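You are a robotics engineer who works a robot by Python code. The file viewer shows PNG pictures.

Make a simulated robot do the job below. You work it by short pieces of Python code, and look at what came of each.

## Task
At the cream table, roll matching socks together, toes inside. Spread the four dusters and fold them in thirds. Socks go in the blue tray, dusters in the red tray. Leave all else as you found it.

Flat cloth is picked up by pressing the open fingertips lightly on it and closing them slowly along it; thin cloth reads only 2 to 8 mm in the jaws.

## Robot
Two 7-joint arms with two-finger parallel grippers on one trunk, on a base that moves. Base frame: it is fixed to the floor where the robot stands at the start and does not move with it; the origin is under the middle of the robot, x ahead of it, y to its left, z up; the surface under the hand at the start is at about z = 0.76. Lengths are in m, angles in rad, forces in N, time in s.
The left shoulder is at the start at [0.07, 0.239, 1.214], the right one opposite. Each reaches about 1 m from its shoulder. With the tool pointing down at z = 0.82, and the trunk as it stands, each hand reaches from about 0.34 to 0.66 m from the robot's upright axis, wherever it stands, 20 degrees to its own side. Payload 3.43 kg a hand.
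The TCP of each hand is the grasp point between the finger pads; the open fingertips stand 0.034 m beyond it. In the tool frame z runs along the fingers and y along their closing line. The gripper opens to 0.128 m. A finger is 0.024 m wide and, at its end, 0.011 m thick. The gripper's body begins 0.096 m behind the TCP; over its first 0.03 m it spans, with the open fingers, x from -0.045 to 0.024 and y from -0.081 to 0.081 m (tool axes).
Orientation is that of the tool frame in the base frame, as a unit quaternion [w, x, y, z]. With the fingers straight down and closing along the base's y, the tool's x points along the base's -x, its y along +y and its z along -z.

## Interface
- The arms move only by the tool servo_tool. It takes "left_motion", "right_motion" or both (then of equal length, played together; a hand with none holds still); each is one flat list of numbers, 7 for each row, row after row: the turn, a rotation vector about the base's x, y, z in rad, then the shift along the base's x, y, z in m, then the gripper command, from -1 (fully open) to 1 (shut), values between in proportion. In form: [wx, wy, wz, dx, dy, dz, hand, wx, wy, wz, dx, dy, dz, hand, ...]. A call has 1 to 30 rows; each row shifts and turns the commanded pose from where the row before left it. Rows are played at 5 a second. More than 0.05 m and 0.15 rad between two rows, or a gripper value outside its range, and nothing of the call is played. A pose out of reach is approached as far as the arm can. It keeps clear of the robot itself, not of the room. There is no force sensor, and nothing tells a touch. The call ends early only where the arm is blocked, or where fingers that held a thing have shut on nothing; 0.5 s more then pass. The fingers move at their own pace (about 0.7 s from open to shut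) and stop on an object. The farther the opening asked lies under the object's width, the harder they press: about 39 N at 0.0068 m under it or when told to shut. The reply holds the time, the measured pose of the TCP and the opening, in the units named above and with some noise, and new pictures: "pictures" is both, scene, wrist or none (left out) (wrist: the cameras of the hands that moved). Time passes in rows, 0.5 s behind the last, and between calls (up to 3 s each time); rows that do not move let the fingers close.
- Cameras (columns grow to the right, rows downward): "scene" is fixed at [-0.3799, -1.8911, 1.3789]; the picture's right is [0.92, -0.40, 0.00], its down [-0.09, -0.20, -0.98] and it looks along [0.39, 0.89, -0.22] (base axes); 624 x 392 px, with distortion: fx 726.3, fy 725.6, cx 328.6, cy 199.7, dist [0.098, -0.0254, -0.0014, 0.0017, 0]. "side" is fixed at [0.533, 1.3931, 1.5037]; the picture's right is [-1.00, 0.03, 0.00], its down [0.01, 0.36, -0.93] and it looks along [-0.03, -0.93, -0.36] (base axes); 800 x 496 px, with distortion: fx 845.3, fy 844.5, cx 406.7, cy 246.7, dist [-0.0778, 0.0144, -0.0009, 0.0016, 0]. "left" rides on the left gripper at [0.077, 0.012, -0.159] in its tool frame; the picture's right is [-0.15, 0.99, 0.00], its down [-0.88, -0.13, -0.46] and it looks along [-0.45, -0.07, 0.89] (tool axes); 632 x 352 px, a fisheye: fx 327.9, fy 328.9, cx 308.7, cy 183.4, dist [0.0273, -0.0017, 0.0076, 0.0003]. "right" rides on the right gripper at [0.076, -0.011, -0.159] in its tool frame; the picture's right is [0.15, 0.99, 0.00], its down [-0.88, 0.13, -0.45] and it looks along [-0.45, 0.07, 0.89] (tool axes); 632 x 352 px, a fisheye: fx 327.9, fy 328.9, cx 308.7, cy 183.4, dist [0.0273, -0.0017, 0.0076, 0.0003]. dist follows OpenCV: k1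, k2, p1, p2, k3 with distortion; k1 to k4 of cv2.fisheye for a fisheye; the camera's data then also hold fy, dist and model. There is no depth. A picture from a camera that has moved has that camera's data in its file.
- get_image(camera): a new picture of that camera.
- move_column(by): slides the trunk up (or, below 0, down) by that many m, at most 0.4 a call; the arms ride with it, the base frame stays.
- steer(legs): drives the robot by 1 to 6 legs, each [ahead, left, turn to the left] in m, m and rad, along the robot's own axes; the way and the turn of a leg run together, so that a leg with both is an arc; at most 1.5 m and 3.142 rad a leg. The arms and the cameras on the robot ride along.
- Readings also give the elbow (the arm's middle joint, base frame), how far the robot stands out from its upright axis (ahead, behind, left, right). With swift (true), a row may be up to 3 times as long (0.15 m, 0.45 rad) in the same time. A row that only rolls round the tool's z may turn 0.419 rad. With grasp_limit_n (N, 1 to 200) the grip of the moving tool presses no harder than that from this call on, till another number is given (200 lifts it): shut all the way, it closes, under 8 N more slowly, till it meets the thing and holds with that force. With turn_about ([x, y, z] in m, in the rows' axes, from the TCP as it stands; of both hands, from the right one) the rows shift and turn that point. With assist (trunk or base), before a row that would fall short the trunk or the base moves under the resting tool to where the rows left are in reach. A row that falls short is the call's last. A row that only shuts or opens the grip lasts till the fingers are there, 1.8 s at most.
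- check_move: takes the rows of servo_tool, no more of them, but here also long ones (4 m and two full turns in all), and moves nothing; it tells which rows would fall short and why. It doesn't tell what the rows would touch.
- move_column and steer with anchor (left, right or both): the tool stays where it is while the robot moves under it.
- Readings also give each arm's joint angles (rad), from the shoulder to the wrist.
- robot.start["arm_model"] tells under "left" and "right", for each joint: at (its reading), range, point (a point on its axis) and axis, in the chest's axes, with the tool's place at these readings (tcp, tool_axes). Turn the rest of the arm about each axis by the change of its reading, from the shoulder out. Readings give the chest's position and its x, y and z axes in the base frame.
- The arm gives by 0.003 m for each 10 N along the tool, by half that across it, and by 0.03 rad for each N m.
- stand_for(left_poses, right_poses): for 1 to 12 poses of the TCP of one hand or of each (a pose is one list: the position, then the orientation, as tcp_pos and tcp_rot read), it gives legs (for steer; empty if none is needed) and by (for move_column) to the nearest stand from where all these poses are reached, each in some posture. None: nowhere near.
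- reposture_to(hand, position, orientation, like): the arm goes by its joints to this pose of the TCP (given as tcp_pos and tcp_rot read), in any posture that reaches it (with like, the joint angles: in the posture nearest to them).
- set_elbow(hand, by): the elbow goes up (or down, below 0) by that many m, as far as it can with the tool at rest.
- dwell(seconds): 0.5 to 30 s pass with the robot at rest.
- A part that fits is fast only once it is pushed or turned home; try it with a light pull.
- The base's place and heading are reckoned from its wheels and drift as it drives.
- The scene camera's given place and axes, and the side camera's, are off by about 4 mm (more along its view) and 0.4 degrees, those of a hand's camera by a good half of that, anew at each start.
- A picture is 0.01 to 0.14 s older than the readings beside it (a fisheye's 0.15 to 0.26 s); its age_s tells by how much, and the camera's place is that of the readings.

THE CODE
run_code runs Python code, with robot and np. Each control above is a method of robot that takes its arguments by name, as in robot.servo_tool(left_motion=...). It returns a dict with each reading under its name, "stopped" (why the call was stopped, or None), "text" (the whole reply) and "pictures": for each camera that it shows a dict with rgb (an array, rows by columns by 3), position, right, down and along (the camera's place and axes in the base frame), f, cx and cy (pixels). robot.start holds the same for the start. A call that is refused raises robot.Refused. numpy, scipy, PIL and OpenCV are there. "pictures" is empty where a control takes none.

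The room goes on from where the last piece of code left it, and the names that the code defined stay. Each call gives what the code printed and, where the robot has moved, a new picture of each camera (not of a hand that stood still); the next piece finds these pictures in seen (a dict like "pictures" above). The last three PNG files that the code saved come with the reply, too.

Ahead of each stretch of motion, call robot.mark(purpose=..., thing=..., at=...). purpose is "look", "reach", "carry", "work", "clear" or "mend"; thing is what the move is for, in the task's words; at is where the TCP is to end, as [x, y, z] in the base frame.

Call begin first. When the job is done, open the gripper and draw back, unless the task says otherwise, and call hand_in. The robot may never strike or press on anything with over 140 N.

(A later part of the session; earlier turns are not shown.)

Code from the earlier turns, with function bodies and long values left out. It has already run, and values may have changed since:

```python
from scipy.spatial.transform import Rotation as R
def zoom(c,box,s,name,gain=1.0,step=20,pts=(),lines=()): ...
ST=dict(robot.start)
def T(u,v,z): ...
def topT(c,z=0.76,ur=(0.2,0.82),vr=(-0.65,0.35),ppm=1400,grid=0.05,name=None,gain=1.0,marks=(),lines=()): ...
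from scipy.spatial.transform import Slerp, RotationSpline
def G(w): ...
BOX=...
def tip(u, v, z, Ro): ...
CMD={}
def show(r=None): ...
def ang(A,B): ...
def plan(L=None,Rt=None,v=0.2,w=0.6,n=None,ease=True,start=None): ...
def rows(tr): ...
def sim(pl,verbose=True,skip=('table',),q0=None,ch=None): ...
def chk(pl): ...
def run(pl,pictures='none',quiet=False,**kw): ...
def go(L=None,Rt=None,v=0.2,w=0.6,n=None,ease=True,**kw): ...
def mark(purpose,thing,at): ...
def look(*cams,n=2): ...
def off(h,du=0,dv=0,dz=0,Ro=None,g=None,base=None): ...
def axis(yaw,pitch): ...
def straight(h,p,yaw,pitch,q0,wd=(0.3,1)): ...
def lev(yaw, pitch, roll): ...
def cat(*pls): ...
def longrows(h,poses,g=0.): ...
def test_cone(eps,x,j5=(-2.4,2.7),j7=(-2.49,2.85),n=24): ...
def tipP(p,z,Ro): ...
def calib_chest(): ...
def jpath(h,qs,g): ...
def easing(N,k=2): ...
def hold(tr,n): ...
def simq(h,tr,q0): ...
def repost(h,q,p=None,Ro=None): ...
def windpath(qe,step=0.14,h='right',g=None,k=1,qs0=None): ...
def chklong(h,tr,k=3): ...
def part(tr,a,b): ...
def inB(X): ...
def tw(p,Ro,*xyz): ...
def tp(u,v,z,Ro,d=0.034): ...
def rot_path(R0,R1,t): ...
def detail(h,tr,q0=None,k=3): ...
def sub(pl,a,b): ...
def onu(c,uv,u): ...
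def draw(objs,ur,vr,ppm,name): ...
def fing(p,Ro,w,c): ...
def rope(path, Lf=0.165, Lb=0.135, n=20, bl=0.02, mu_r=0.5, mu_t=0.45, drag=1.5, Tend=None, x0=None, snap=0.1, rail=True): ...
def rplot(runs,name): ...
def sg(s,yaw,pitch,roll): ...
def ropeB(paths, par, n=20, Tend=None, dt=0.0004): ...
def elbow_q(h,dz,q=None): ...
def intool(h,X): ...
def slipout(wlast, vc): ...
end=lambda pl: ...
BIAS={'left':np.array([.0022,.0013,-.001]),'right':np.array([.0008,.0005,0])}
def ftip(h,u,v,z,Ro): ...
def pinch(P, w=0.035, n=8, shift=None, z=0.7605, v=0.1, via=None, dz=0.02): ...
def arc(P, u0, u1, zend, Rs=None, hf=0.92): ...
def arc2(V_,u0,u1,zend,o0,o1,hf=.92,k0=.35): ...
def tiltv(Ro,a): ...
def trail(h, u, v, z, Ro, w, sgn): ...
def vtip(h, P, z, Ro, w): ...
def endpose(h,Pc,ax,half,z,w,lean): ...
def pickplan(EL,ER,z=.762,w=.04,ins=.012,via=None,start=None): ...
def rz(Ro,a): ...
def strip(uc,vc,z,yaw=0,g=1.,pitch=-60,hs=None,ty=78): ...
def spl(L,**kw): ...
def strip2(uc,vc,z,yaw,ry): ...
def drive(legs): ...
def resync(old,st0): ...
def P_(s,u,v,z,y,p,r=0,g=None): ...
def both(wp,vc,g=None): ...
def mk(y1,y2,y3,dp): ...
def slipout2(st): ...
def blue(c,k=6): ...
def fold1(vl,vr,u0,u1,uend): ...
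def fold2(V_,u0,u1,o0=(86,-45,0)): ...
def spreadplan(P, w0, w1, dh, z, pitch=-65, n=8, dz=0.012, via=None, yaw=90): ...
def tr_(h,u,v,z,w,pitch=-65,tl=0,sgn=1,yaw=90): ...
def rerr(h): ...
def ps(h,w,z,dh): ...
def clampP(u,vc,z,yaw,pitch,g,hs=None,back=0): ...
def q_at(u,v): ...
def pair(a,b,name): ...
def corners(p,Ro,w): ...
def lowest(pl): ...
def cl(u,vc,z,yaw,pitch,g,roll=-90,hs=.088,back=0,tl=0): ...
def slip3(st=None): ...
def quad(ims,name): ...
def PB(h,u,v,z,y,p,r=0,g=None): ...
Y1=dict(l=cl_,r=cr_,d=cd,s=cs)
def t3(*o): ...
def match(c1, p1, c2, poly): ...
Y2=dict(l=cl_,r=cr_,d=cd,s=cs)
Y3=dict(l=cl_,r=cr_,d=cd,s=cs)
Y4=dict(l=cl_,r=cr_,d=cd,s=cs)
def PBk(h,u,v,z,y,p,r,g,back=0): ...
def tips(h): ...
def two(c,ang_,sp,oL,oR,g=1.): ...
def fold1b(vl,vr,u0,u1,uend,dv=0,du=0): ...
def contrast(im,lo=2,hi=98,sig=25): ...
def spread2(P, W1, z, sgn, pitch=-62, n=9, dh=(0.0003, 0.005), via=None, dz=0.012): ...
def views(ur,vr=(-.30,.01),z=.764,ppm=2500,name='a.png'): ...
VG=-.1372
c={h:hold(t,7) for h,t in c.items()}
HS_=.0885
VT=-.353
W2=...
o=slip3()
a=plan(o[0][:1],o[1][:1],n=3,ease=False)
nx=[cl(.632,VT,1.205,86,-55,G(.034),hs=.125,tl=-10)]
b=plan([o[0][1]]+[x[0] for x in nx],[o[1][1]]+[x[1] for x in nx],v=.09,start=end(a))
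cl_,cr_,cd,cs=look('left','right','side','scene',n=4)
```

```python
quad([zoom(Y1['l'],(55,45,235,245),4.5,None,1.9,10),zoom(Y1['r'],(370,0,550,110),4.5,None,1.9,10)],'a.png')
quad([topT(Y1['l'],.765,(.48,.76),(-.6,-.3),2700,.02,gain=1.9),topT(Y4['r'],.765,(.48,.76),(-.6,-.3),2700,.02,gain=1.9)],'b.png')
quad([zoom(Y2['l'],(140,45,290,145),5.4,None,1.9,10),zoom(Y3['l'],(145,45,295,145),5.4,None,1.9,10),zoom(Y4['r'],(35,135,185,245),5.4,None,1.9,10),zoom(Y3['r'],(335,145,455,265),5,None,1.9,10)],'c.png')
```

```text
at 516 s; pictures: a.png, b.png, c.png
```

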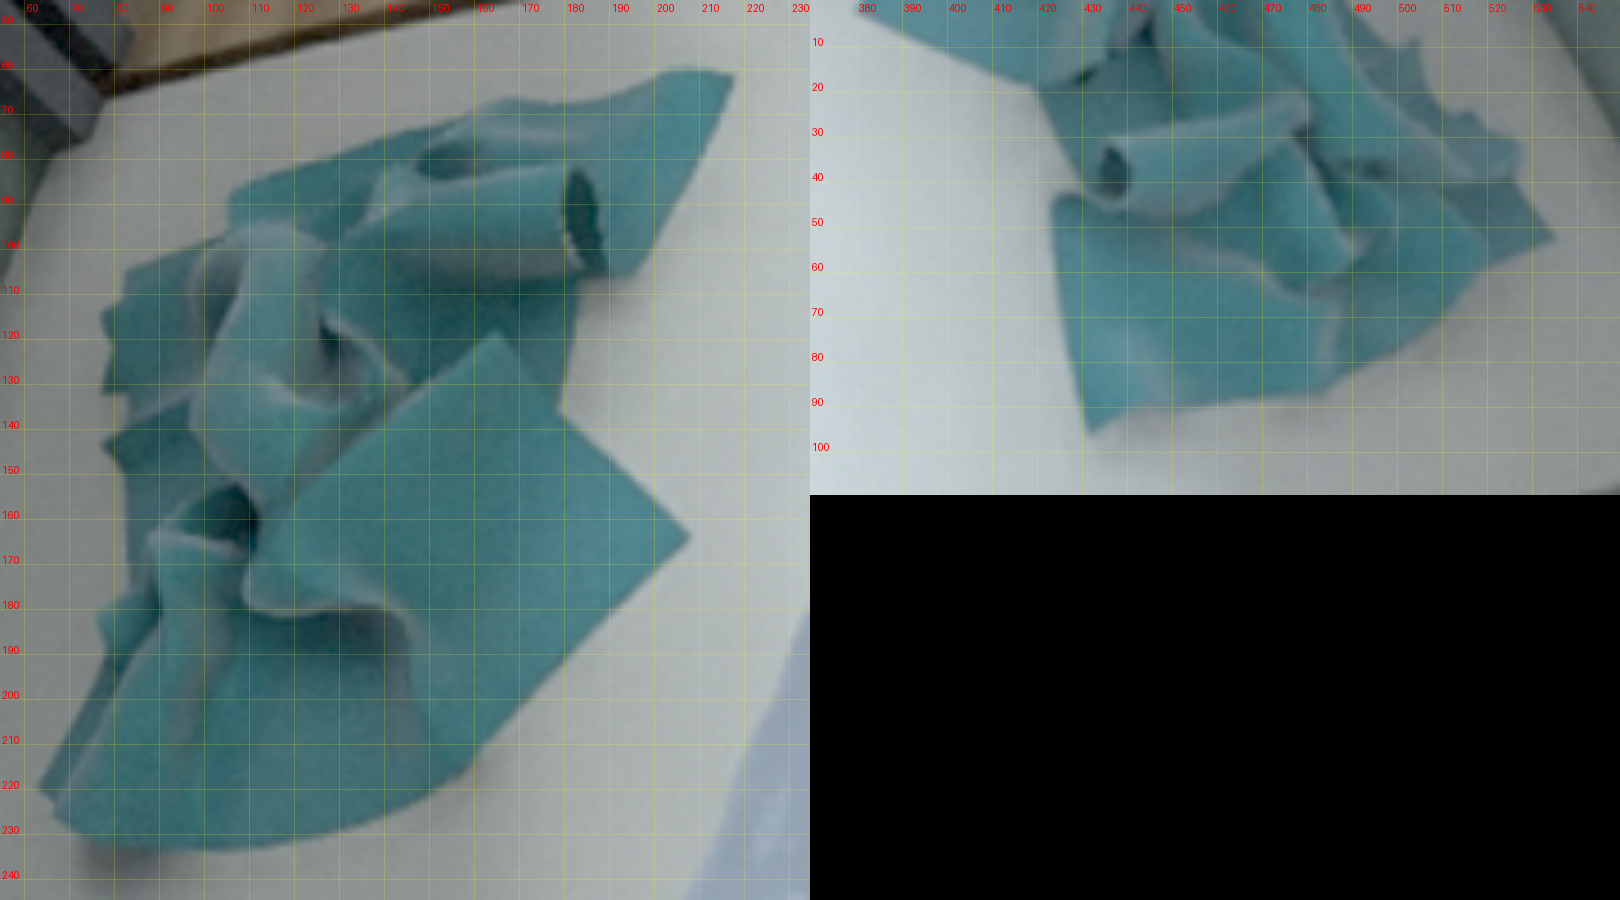

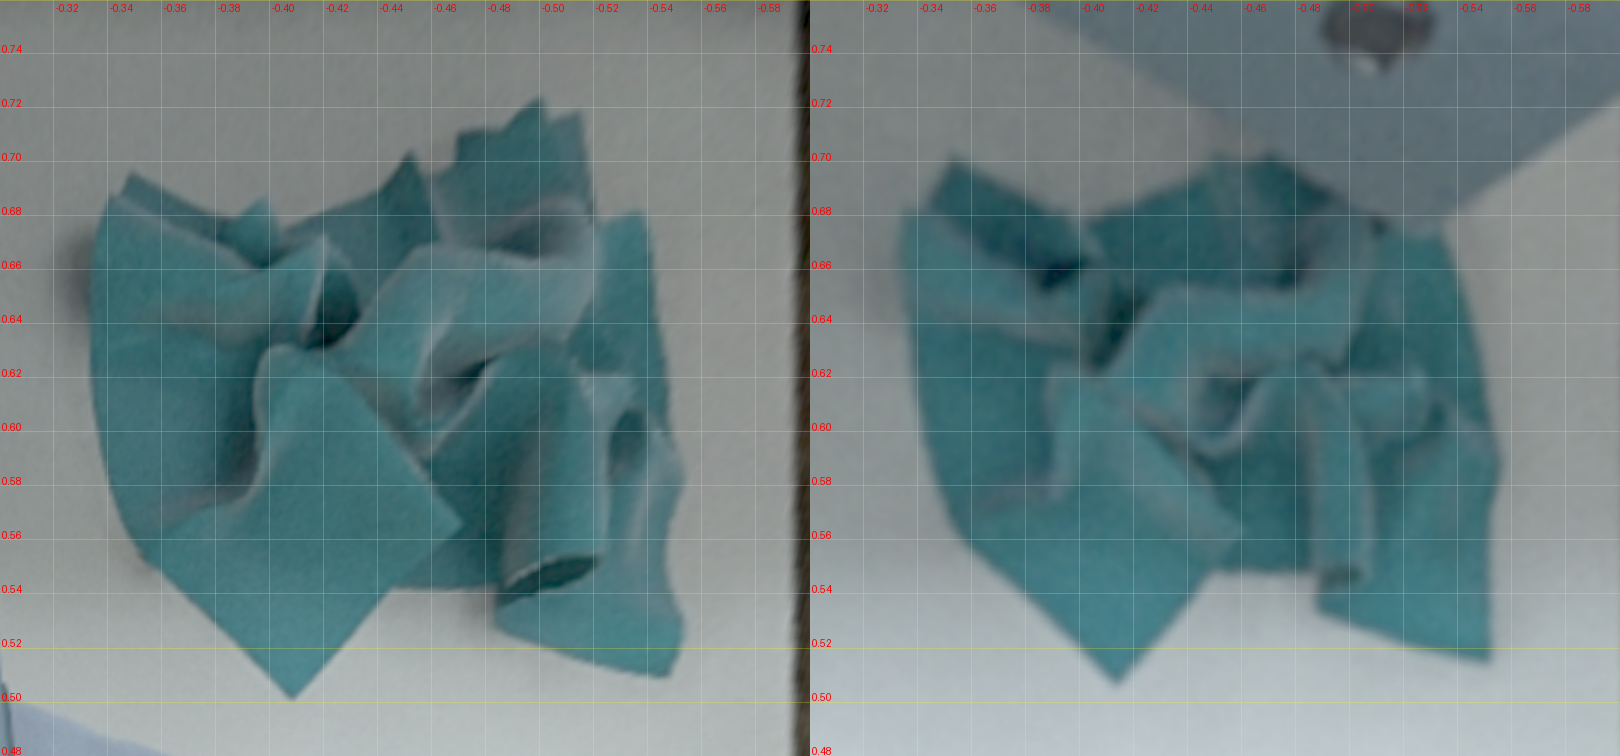

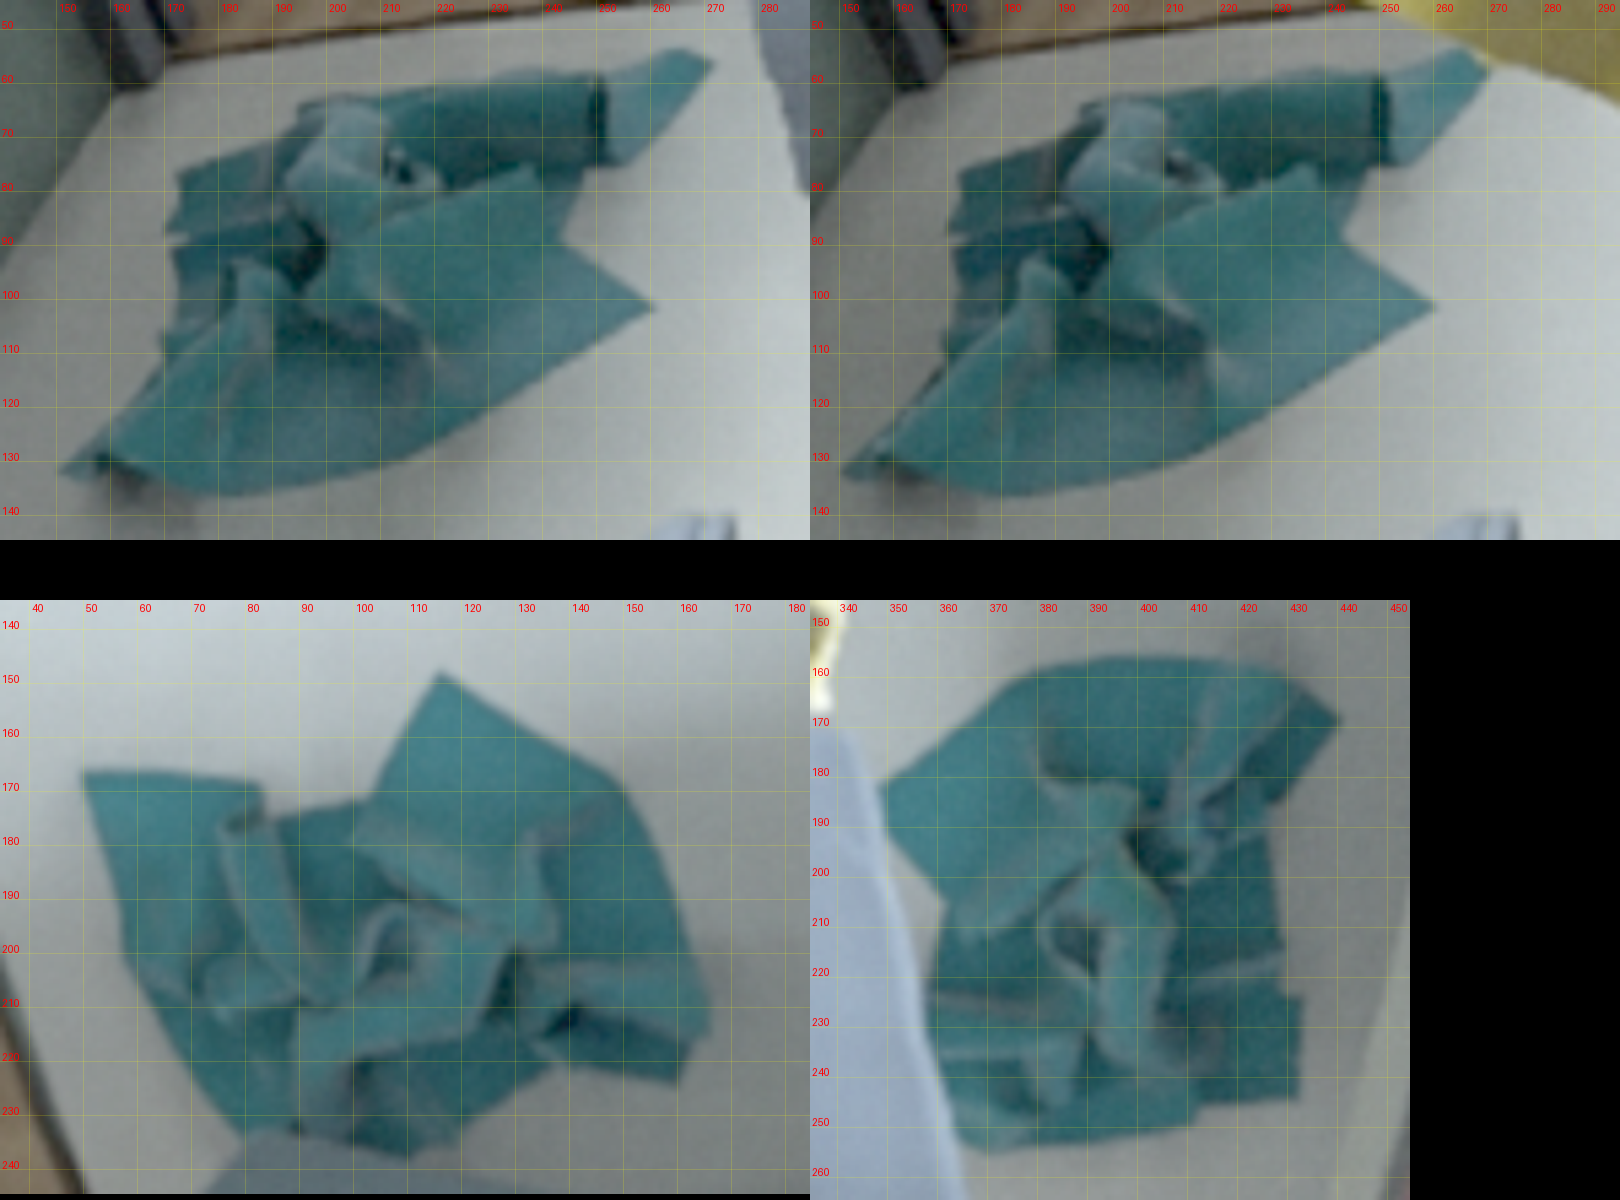

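```python
BIAS['left']=(0.0003,0.0010,-0.0018);BIAS['right']=(-0.0003,0.0022,-0.0017)
RN=sg(-1,-10,-62,0)
Rm=R.from_matrix([CMD['right'][1],RN]);mid=lambda t:Slerp([0,1],Rm)(t).as_matrix()
def PR(u,v,z,Ro,g): return (tp(u,v,z,Ro)+T(*BIAS['right']),Ro,g)
Rr=[PR(.49,-.495,1.19,mid(.3),G(.033)),PR(.435,-.52,1.03,mid(.7),G(.032)),PR(.475,-.533,.865,mid(1),G(.031)),PR(.527,-.535,.797,RN,G(.031))]
L=[PB('left',.50,-.19,1.20,86,-48,-90,G(.04)),PB('left',.41,-.15,1.14,86,-25,-90,G(.045)),PB('left',.38,-.13,1.07,85,3,-90,G(.048)),PB('left',.37,-.125,1.035,84,20,-90,G(.05))]
a=plan(L,Rr,v=.22,w=.7);q=sim(a,skip=('table','tealD'));chk(a);detail('right',a['right']);detail('left',a['left']);
```

```text
rows 16 worst {'left': (0.063, 'finger', 'rF', 2), 'right': (0.061, 'cam', 'shelf', 16)} between (0.231, 'finger', 'finger', 1) {'left': array([ 0.61,  1.06, -1.05,  1.83,  0.14,  0.94, -0.59]), 'right': array([ 0.93,  0.74, -1.18,  1.88, -2.49,  1.47,  1.21])}
every row is in reach
0 [ 1.55  0.5  -0.77  1.06 -1.56  1.77  0.61] el [ 0.31 -0.71  1.23] (0.124, 'fore', 'win') (0.063, 'cam', 'win')
3 [ 1.45  0.69 -0.74  1.63 -1.54  1.79  0.96] el [ 0.27 -0.78  1.2 ] (0.173, 'fore', 'teal') (0.138, 'body', 'teal')
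6 [ 1.38  0.81 -0.77  1.99 -1.61  1.8   1.18] el [ 0.24 -0.81  1.18] (0.21, 'fore', 'teal') (0.168, 'body', 'teal')
9 [ 1.18  0.87 -0.91  2.23 -1.93  1.75  1.29] el [ 0.21 -0.83  1.12] (0.212, 'fore', 'teal') (0.142, 'cam', 'rR')
12 [ 1.02  0.83 -1.08  2.18 -2.29  1.68  1.3 ] el [ 0.2  -0.82  1.06] (0.176, 'fore', 'shelf') (0.1, 'cam', 'shelf')
15 [ 0.93  0.75 -1.17  1.94 -2.48  1.51  1.23] el [ 0.2  -0.79  1.03] (0.121, 'fore', 'shelf') (0.063, 'cam', 'shelf')
16 [ 0.93  0.74 -1.18  1.88 -2.49  1.47  1.21] el [ 0.2  -0.78  1.02] (0.112, 'fore', 'shelf') (0.061, 'cam', 'shelf')
0 [ 1.91  0.45 -1.62  1.13 -1.    1.24  0.7 ] el [0.31 0.12 1.34] (0.124, 'fore', 'win') (0.063, 'cam', 'win')
3 [ 1.91  0.65 -1.6   1.46 -0.93  1.19  0.85] el [0.27 0.19 1.33] (0.188, 'fore', 'win') (0.121, 'body', 'bF')
6 [ 1.82  0.91 -1.54  1.78 -0.84  1.03  0.86] el [0.21 0.28 1.29] (0.191, 'fore', 'bF') (0.13, 'body', 'bF')
9 [ 1.53  1.13 -1.46  1.98 -0.66  0.79  0.57] el [0.14 0.33 1.21] (0.151, 'fore', 'bF') (0.094, 'cam', 'bF')
12 [ 1.07  1.19 -1.25  1.98 -0.24  0.72 -0.04] el [0.1  0.35 1.13] (0.147, 'fore', 'shelf') (0.092, 'cam', 'shelf')
15 [ 0.65  1.08 -1.07  1.85  0.1   0.89 -0.54] el [0.08 0.33 1.04] (0.143, 'fore', 'table') (0.134, 'cam', 'shelf')
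16 [ 0.61  1.06 -1.05  1.83  0.14  0.94 -0.59] el [0.08 0.32 1.03] (0.123, 'fore', 'table') (0.115, 'wrist', 'table')
at 516 s; pictures: scene, side
```

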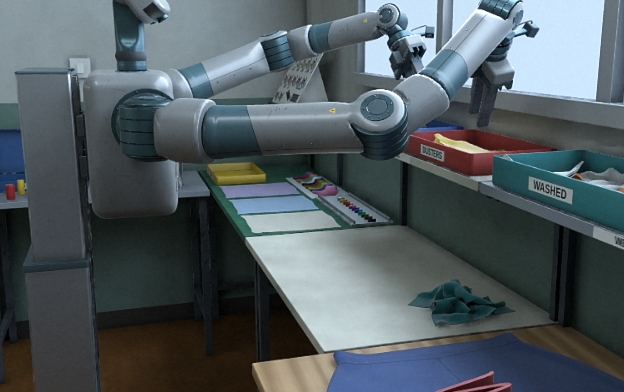

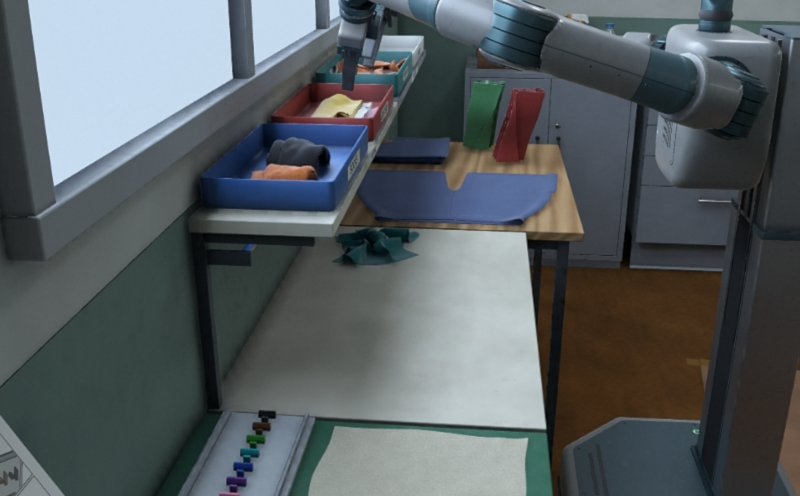

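```python
mark('reach','teal duster',ftip('right',.538,-.5355,.7605,RN))
run(a)
cl_,cr_,cd,cs=look('left','right','side','scene',n=6)
T1=dict(l=cl_,r=cr_,d=cd,s=cs)
quad([zoom(cr_,(170,0,450,230),2.9,None,1.7,20),topT(cr_,.762,(.48,.70),(-.62,-.36),3000,.02,gain=1.7,marks=[(.538,-.5355)])],'a.png')
```

```text
t 520.6 stopped None chest [-0.139 -0.278  1.214]
left [ 0.3672 -0.0933  1.0239] err [ 0.3 -1.1  2.3] rot 0.4 w 0.0499 q [ 0.63  1.07 -1.08  1.85  0.16  0.92 -0.61] el [0.08 0.32 1.04] (0.145, 'cam', 'shelf')
right [ 0.5117 -0.5327  0.8263] err [ 0.8 -2.7  1. ] rot 0.5 w 0.033 q [ 1.02  0.76 -1.3   1.89 -2.44  1.43  1.27] el [ 0.21 -0.79  1.05] (0.005, 'finger', 'tealD')
at 521 s; pictures: scene, right, left, side, a.png
```

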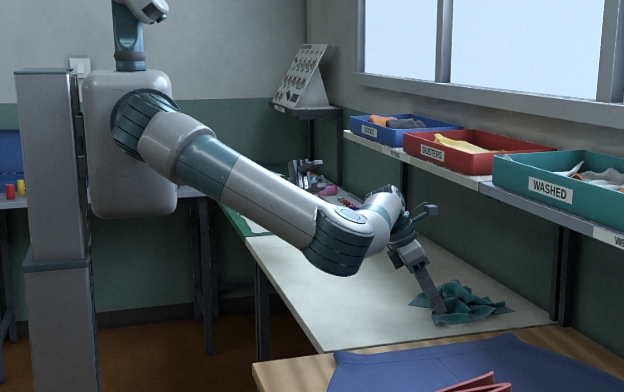

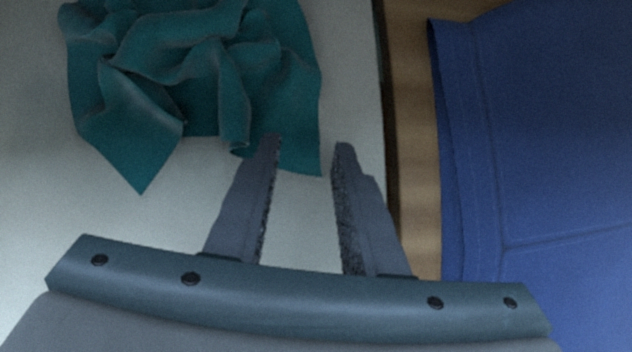

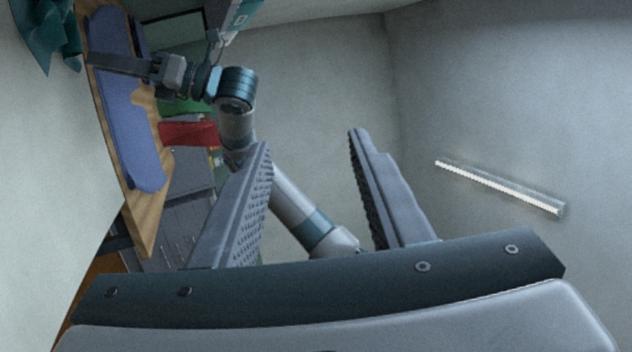

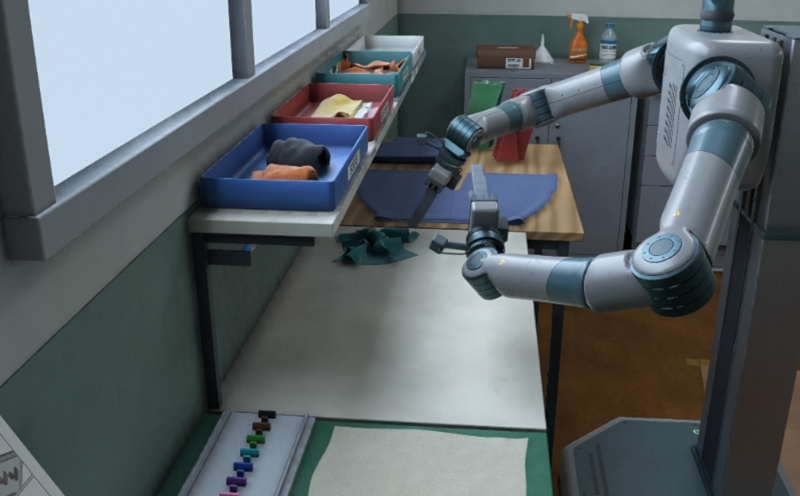

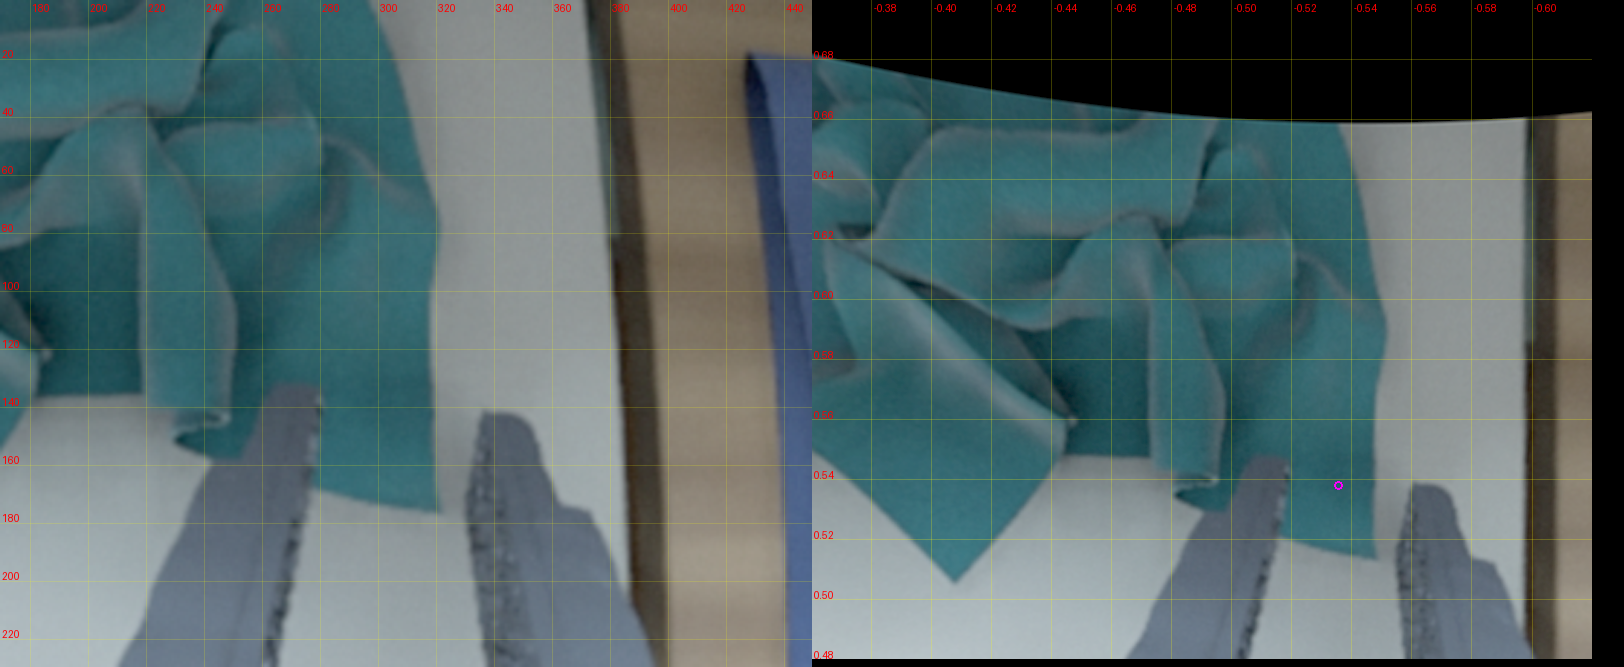

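```python
RN=sg(-1,-8,-63,0)
a,b,c=pinch({'right':(.5385,-.5272,RN)},w=.031,shift={'right':(.002,.0138)},z=.7603,dz=.012)
abc=cat(a,b,c);sim(abc,skip=('table','tealD'));run(abc)
cr_,cs=look('right','scene',n=4)
quad([zoom(cr_,(170,0,450,230),2.9,None,1.7,0),zoom(cs,(400,270,500,340),8,None,1.6,0)],'a.png')
```

```text
rows 15 worst {'right': (0.056, 'finger', 'wood', 6)} between (0.318, 'finger', 'wrist', 14) {'right': array([ 1.  ,  0.69, -1.32,  1.78, -2.46,  1.36,  1.23])}
t 523.8 stopped None chest [-0.14  -0.277  1.214]
left [ 0.3668 -0.0931  1.024 ] err [-0.2 -0.9  2.4] rot 0.4 w 0.0499 q [ 0.63  1.07 -1.08  1.85  0.16  0.92 -0.61] el [0.08 0.32 1.04] (0.145, 'cam', 'shelf')
right [ 0.5258 -0.5122  0.7988] err [ 0.8 -3.2  4.5] rot 0.6 w 0.0021 q [ 1.    0.7  -1.31  1.8  -2.46  1.38  1.23] el [ 0.22 -0.77  1.03] (-0.014, 'finger', 'tealD')
at 524 s; pictures: scene, right, side, a.png
```

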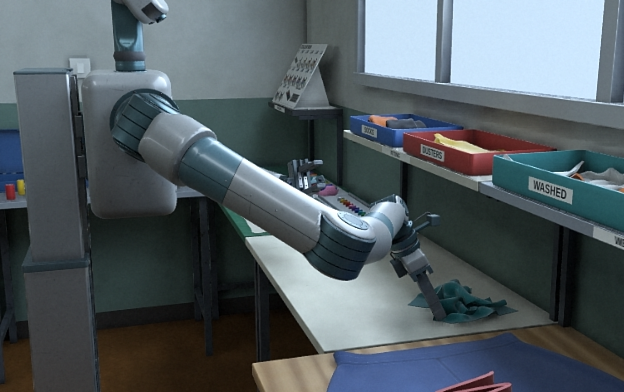

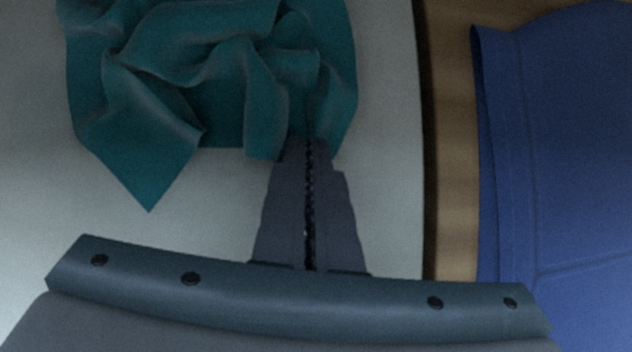

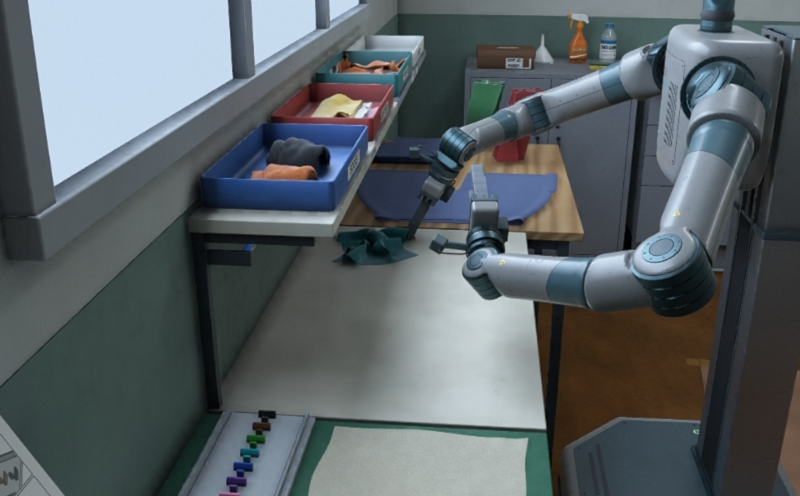

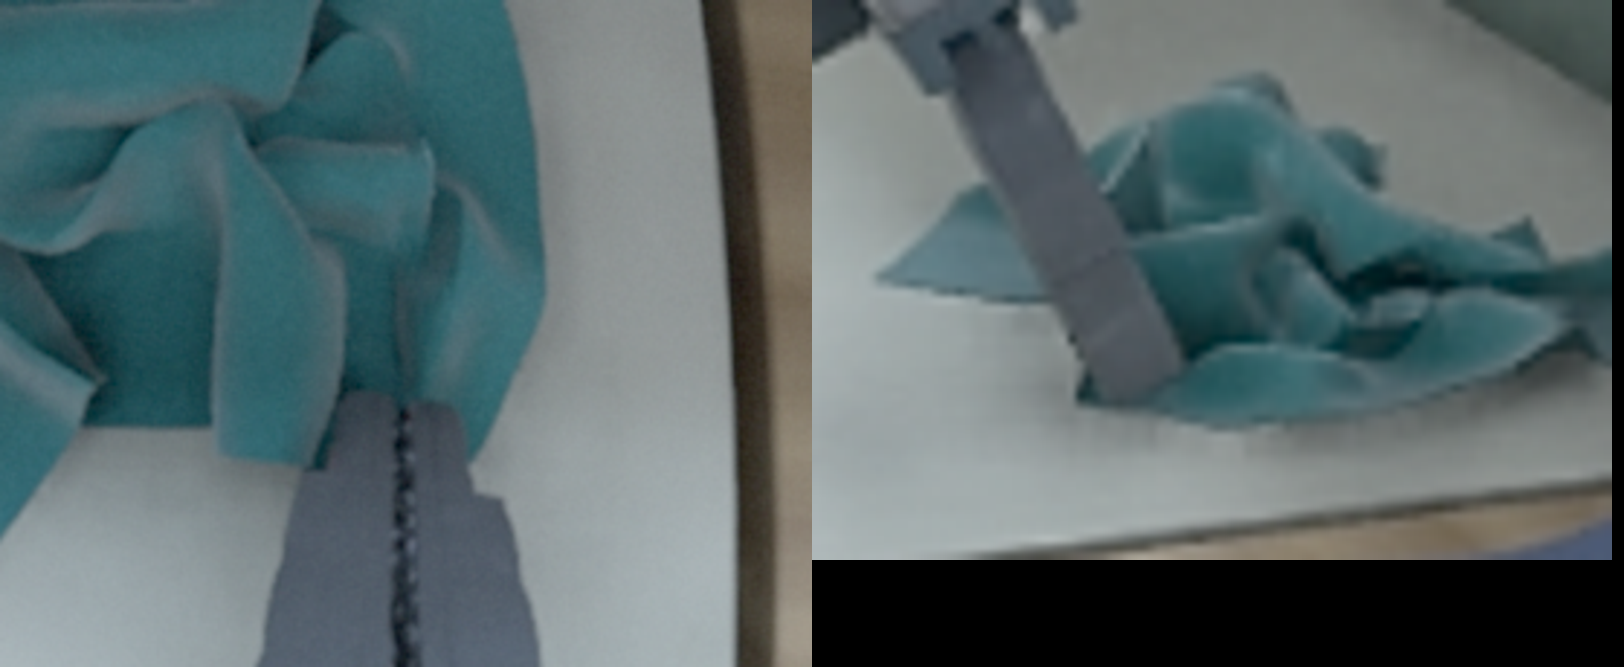

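```python
R2=[PB('right',.515,-.51,.79,-4,-63,0,1.),PB('right',.45,-.475,.875,15,-66,0,1.),PB('right',.40,-.40,1.04,50,-68,0,1.),PB('right',.37,-.305,1.275,90,-64,0,1.)]
b=plan(None,R2,v=.17,w=.5);del BOX['tealD'];sim(b);chk(b)
mark('work','teal duster',R2[-1][0])
run(b)
```

```text
rows 19 worst {'right': (0.071, 'cam', 'shelf', 2)} between (0.285, 'finger', 'finger', 14) {'right': array([ 1.75,  0.44, -0.94,  1.75, -1.18,  1.77, -0.08])}
every row is in reach
t 528.8 stopped None chest [-0.139 -0.277  1.214]
left [ 0.3671 -0.0928  1.0238] err [ 0.1 -0.6  2.2] rot 0.4 w 0.0499 q [ 0.63  1.07 -1.08  1.85  0.16  0.92 -0.61] el [0.08 0.32 1.04] (0.146, 'cam', 'shelf')
right [ 0.3703 -0.3202  1.3046] err [ 0.6 -2.5  0.7] rot 0.6 w 0.0021 q [ 1.76  0.45 -0.95  1.76 -1.17  1.76 -0.07] el [ 0.31 -0.68  1.31] (0.207, 'elbow', 'teal')
at 529 s; pictures: scene, right, side
```

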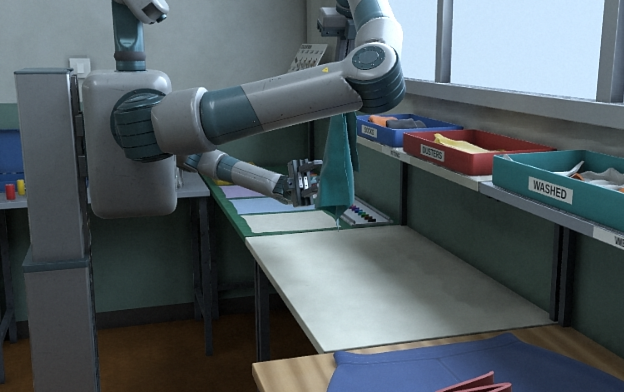

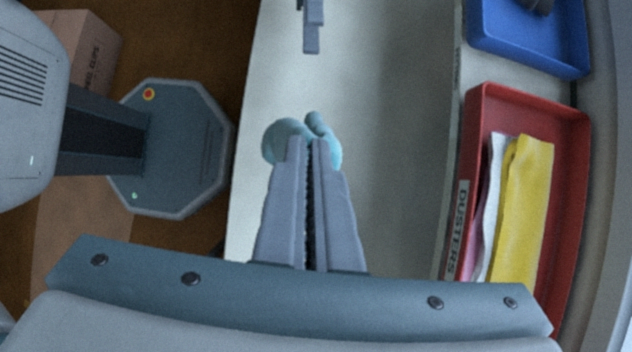

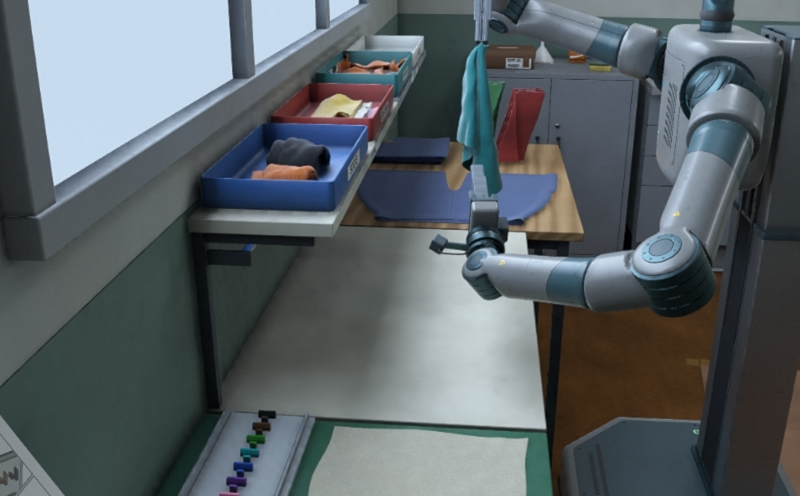

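```python
cl_,cr_,cd,cs=look('left','right','side','scene',n=4)
T2=dict(l=cl_,r=cr_,d=cd,s=cs)
quad([zoom(cd,(400,20,560,240),4.5,None,1.5,20),zoom(cs,(260,50,420,270),4.5,None,1.5,20)],'a.png')
quad([zoom(cl_,(80,0,480,260),2.1,None,1.6,20),zoom(cr_,(150,0,480,260),2.1,None,1.5,20)],'b.png')
```

```text
at 537 s; pictures: a.png, b.png
```

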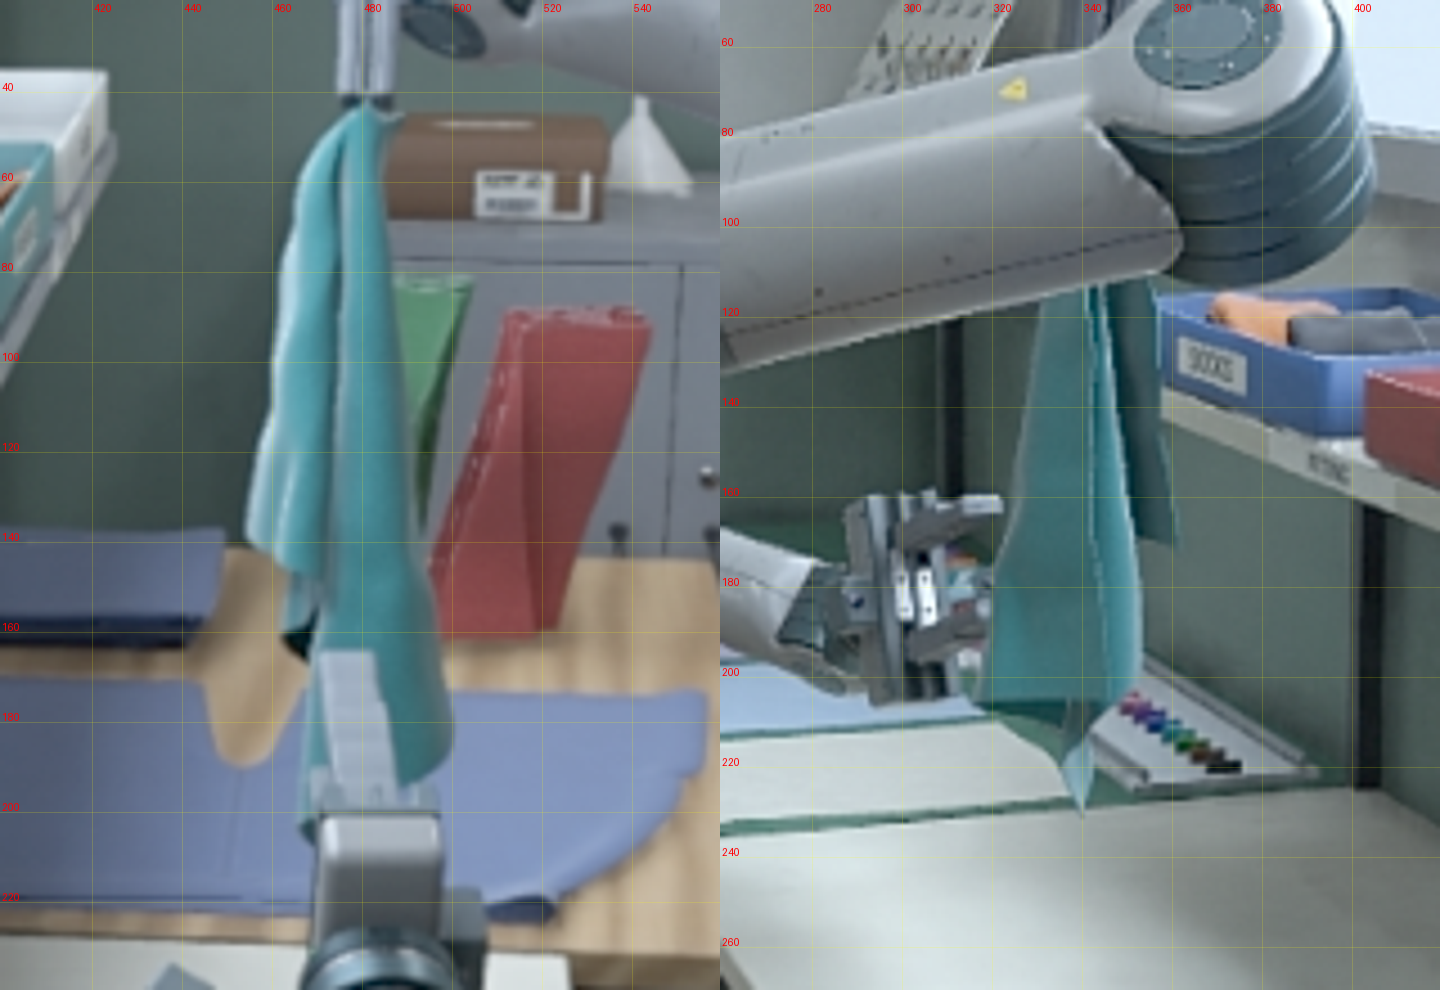

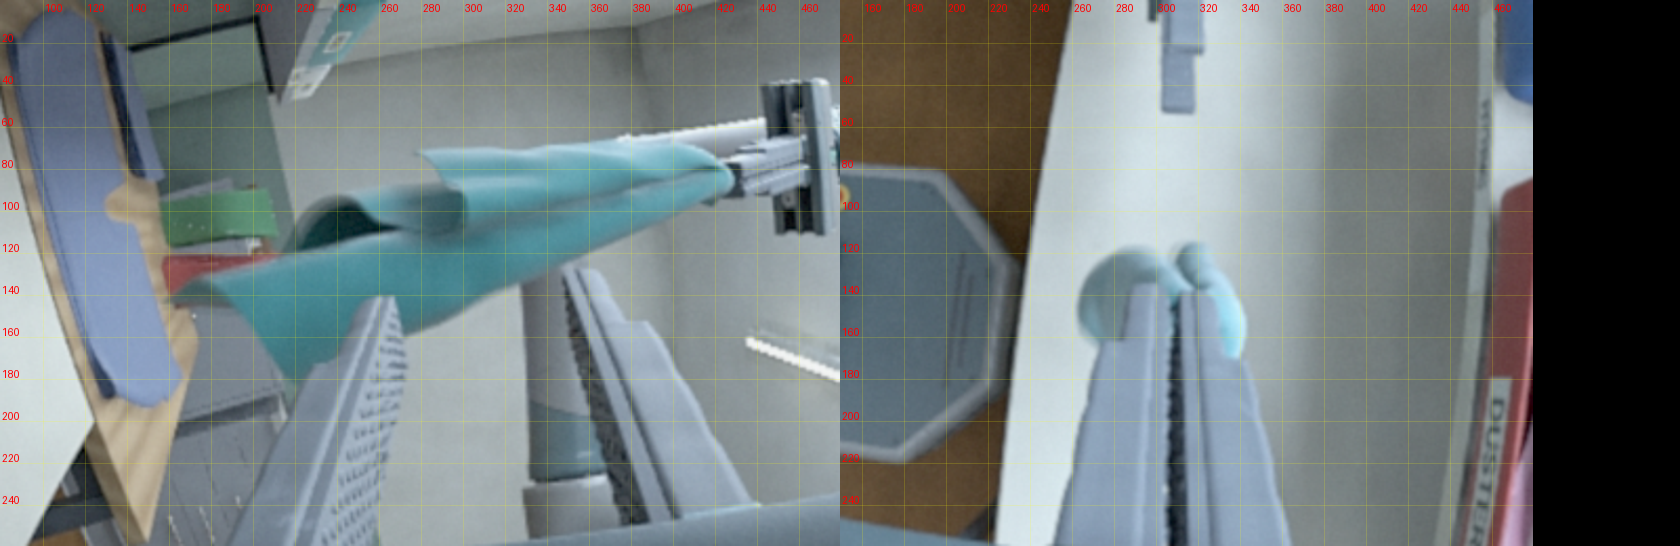

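```python
print('Q',t3((cl_,(278,71)),(cd,(454.5,139)),(cs,(361,171))))
print('Q l,s',t3((cl_,(278,71)),(cs,(361,171))))
print('lobe',t3((cl_,(300,95)),(cd,(467,146))))
quad([zoom(cd,(440,100,510,190),9,None,1.5,5),zoom(cl_,(200,50,340,150),6,None,1.6,10),zoom(cr_,(250,100,360,190),7,None,1.2,10),zoom(cs,(325,120,385,200),9,None,1.6,5)],'a.png')
print(tips('right'))
```

```text
Q (array([ 0.4194, -0.3064,  1.0697]), [0.0028, 0.0016, 0.0017])
Q l,s (array([ 0.4223, -0.2932,  1.0664]), [0.0005, 0.0005])
lobe (array([ 0.3925, -0.2475,  1.0717]), [0.0025, 0.0025])
[ 0.37  -0.305  1.275]
at 537 s; pictures: a.png
```

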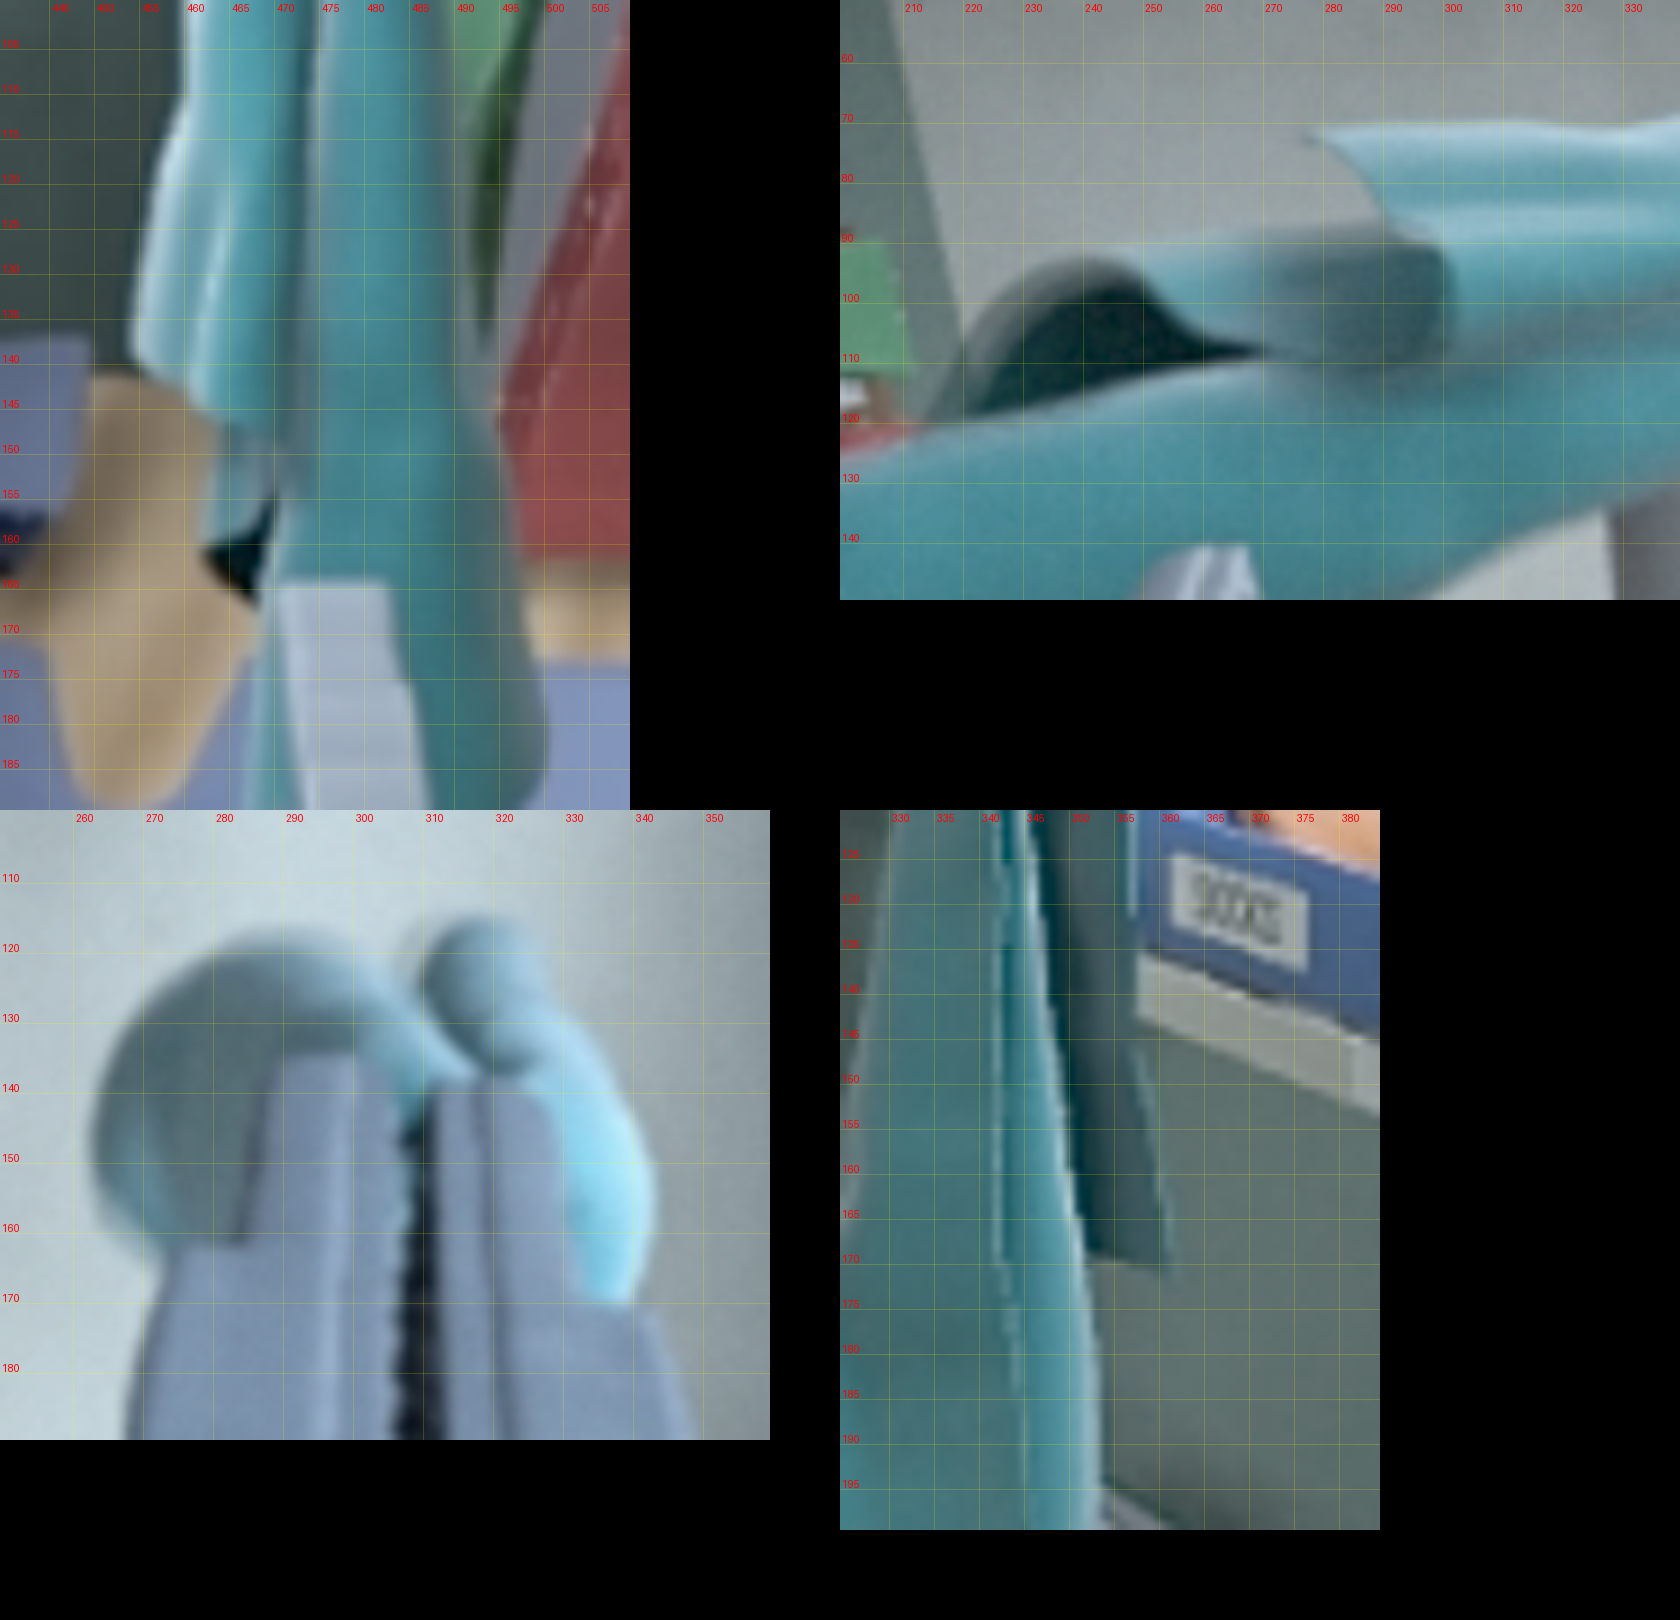

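```python
Rr=[PB('right',.36,-.305,1.295,90,-66,70,1.)]
L=[PB('left',.352,-.165,1.035,80,34,-90,G(.045))]
a=plan(L,Rr,v=.12,w=.45);q=sim(a);chk(a)
mark('reach','teal duster',L[-1][0]+T(0,-.09,.07))
run(a)
robot.dwell(seconds=2)
cl_,cr_,cd,cs=look('left','right','side','scene',n=3)
T3=dict(l=cl_,r=cr_,d=cd,s=cs)
quad([zoom(cd,(440,80,540,200),7,None,1.5,10),zoom(cl_,(150,20,450,220),3.3,None,1.6,20)],'a.png')
quad([zoom(cr_,(190,60,390,190),4,None,1.3,20),zoom(cs,(290,110,390,240),5,None,1.6,10)],'b.png')
```

```text
rows 15 worst {'left': (0.056, 'wrist', 'table', 15), 'right': (0.188, 'elbow', 'teal', 14)} between (0.326, 'finger', 'finger', 1) {'left': array([ 0.46,  0.9 , -0.99,  1.85,  0.28,  0.95, -0.85]), 'right': array([ 1.72,  0.35, -0.8 ,  1.72, -1.22,  1.93, -1.23])}
every row is in reach
t 540.2 stopped None chest [-0.139 -0.277  1.214]
left [ 0.3476 -0.1377  1.0167] err [ 0.2 -1.5  2.5] rot 0.3 w 0.0468 q [ 0.45  0.91 -0.98  1.87  0.28  0.93 -0.85] el [0.07 0.28 0.96] (0.143, 'fore', 'green')
right [ 0.3605 -0.3187  1.3253] err [ 0.8 -2.   0.9] rot 0.2 w 0.0021 q [ 1.86  0.46 -1.02  1.73 -1.1   1.74 -1.3 ] el [ 0.3  -0.68  1.34] (0.234, 'elbow', 'teal')
at 543 s; pictures: scene, right, left, side, a.png, b.png
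```

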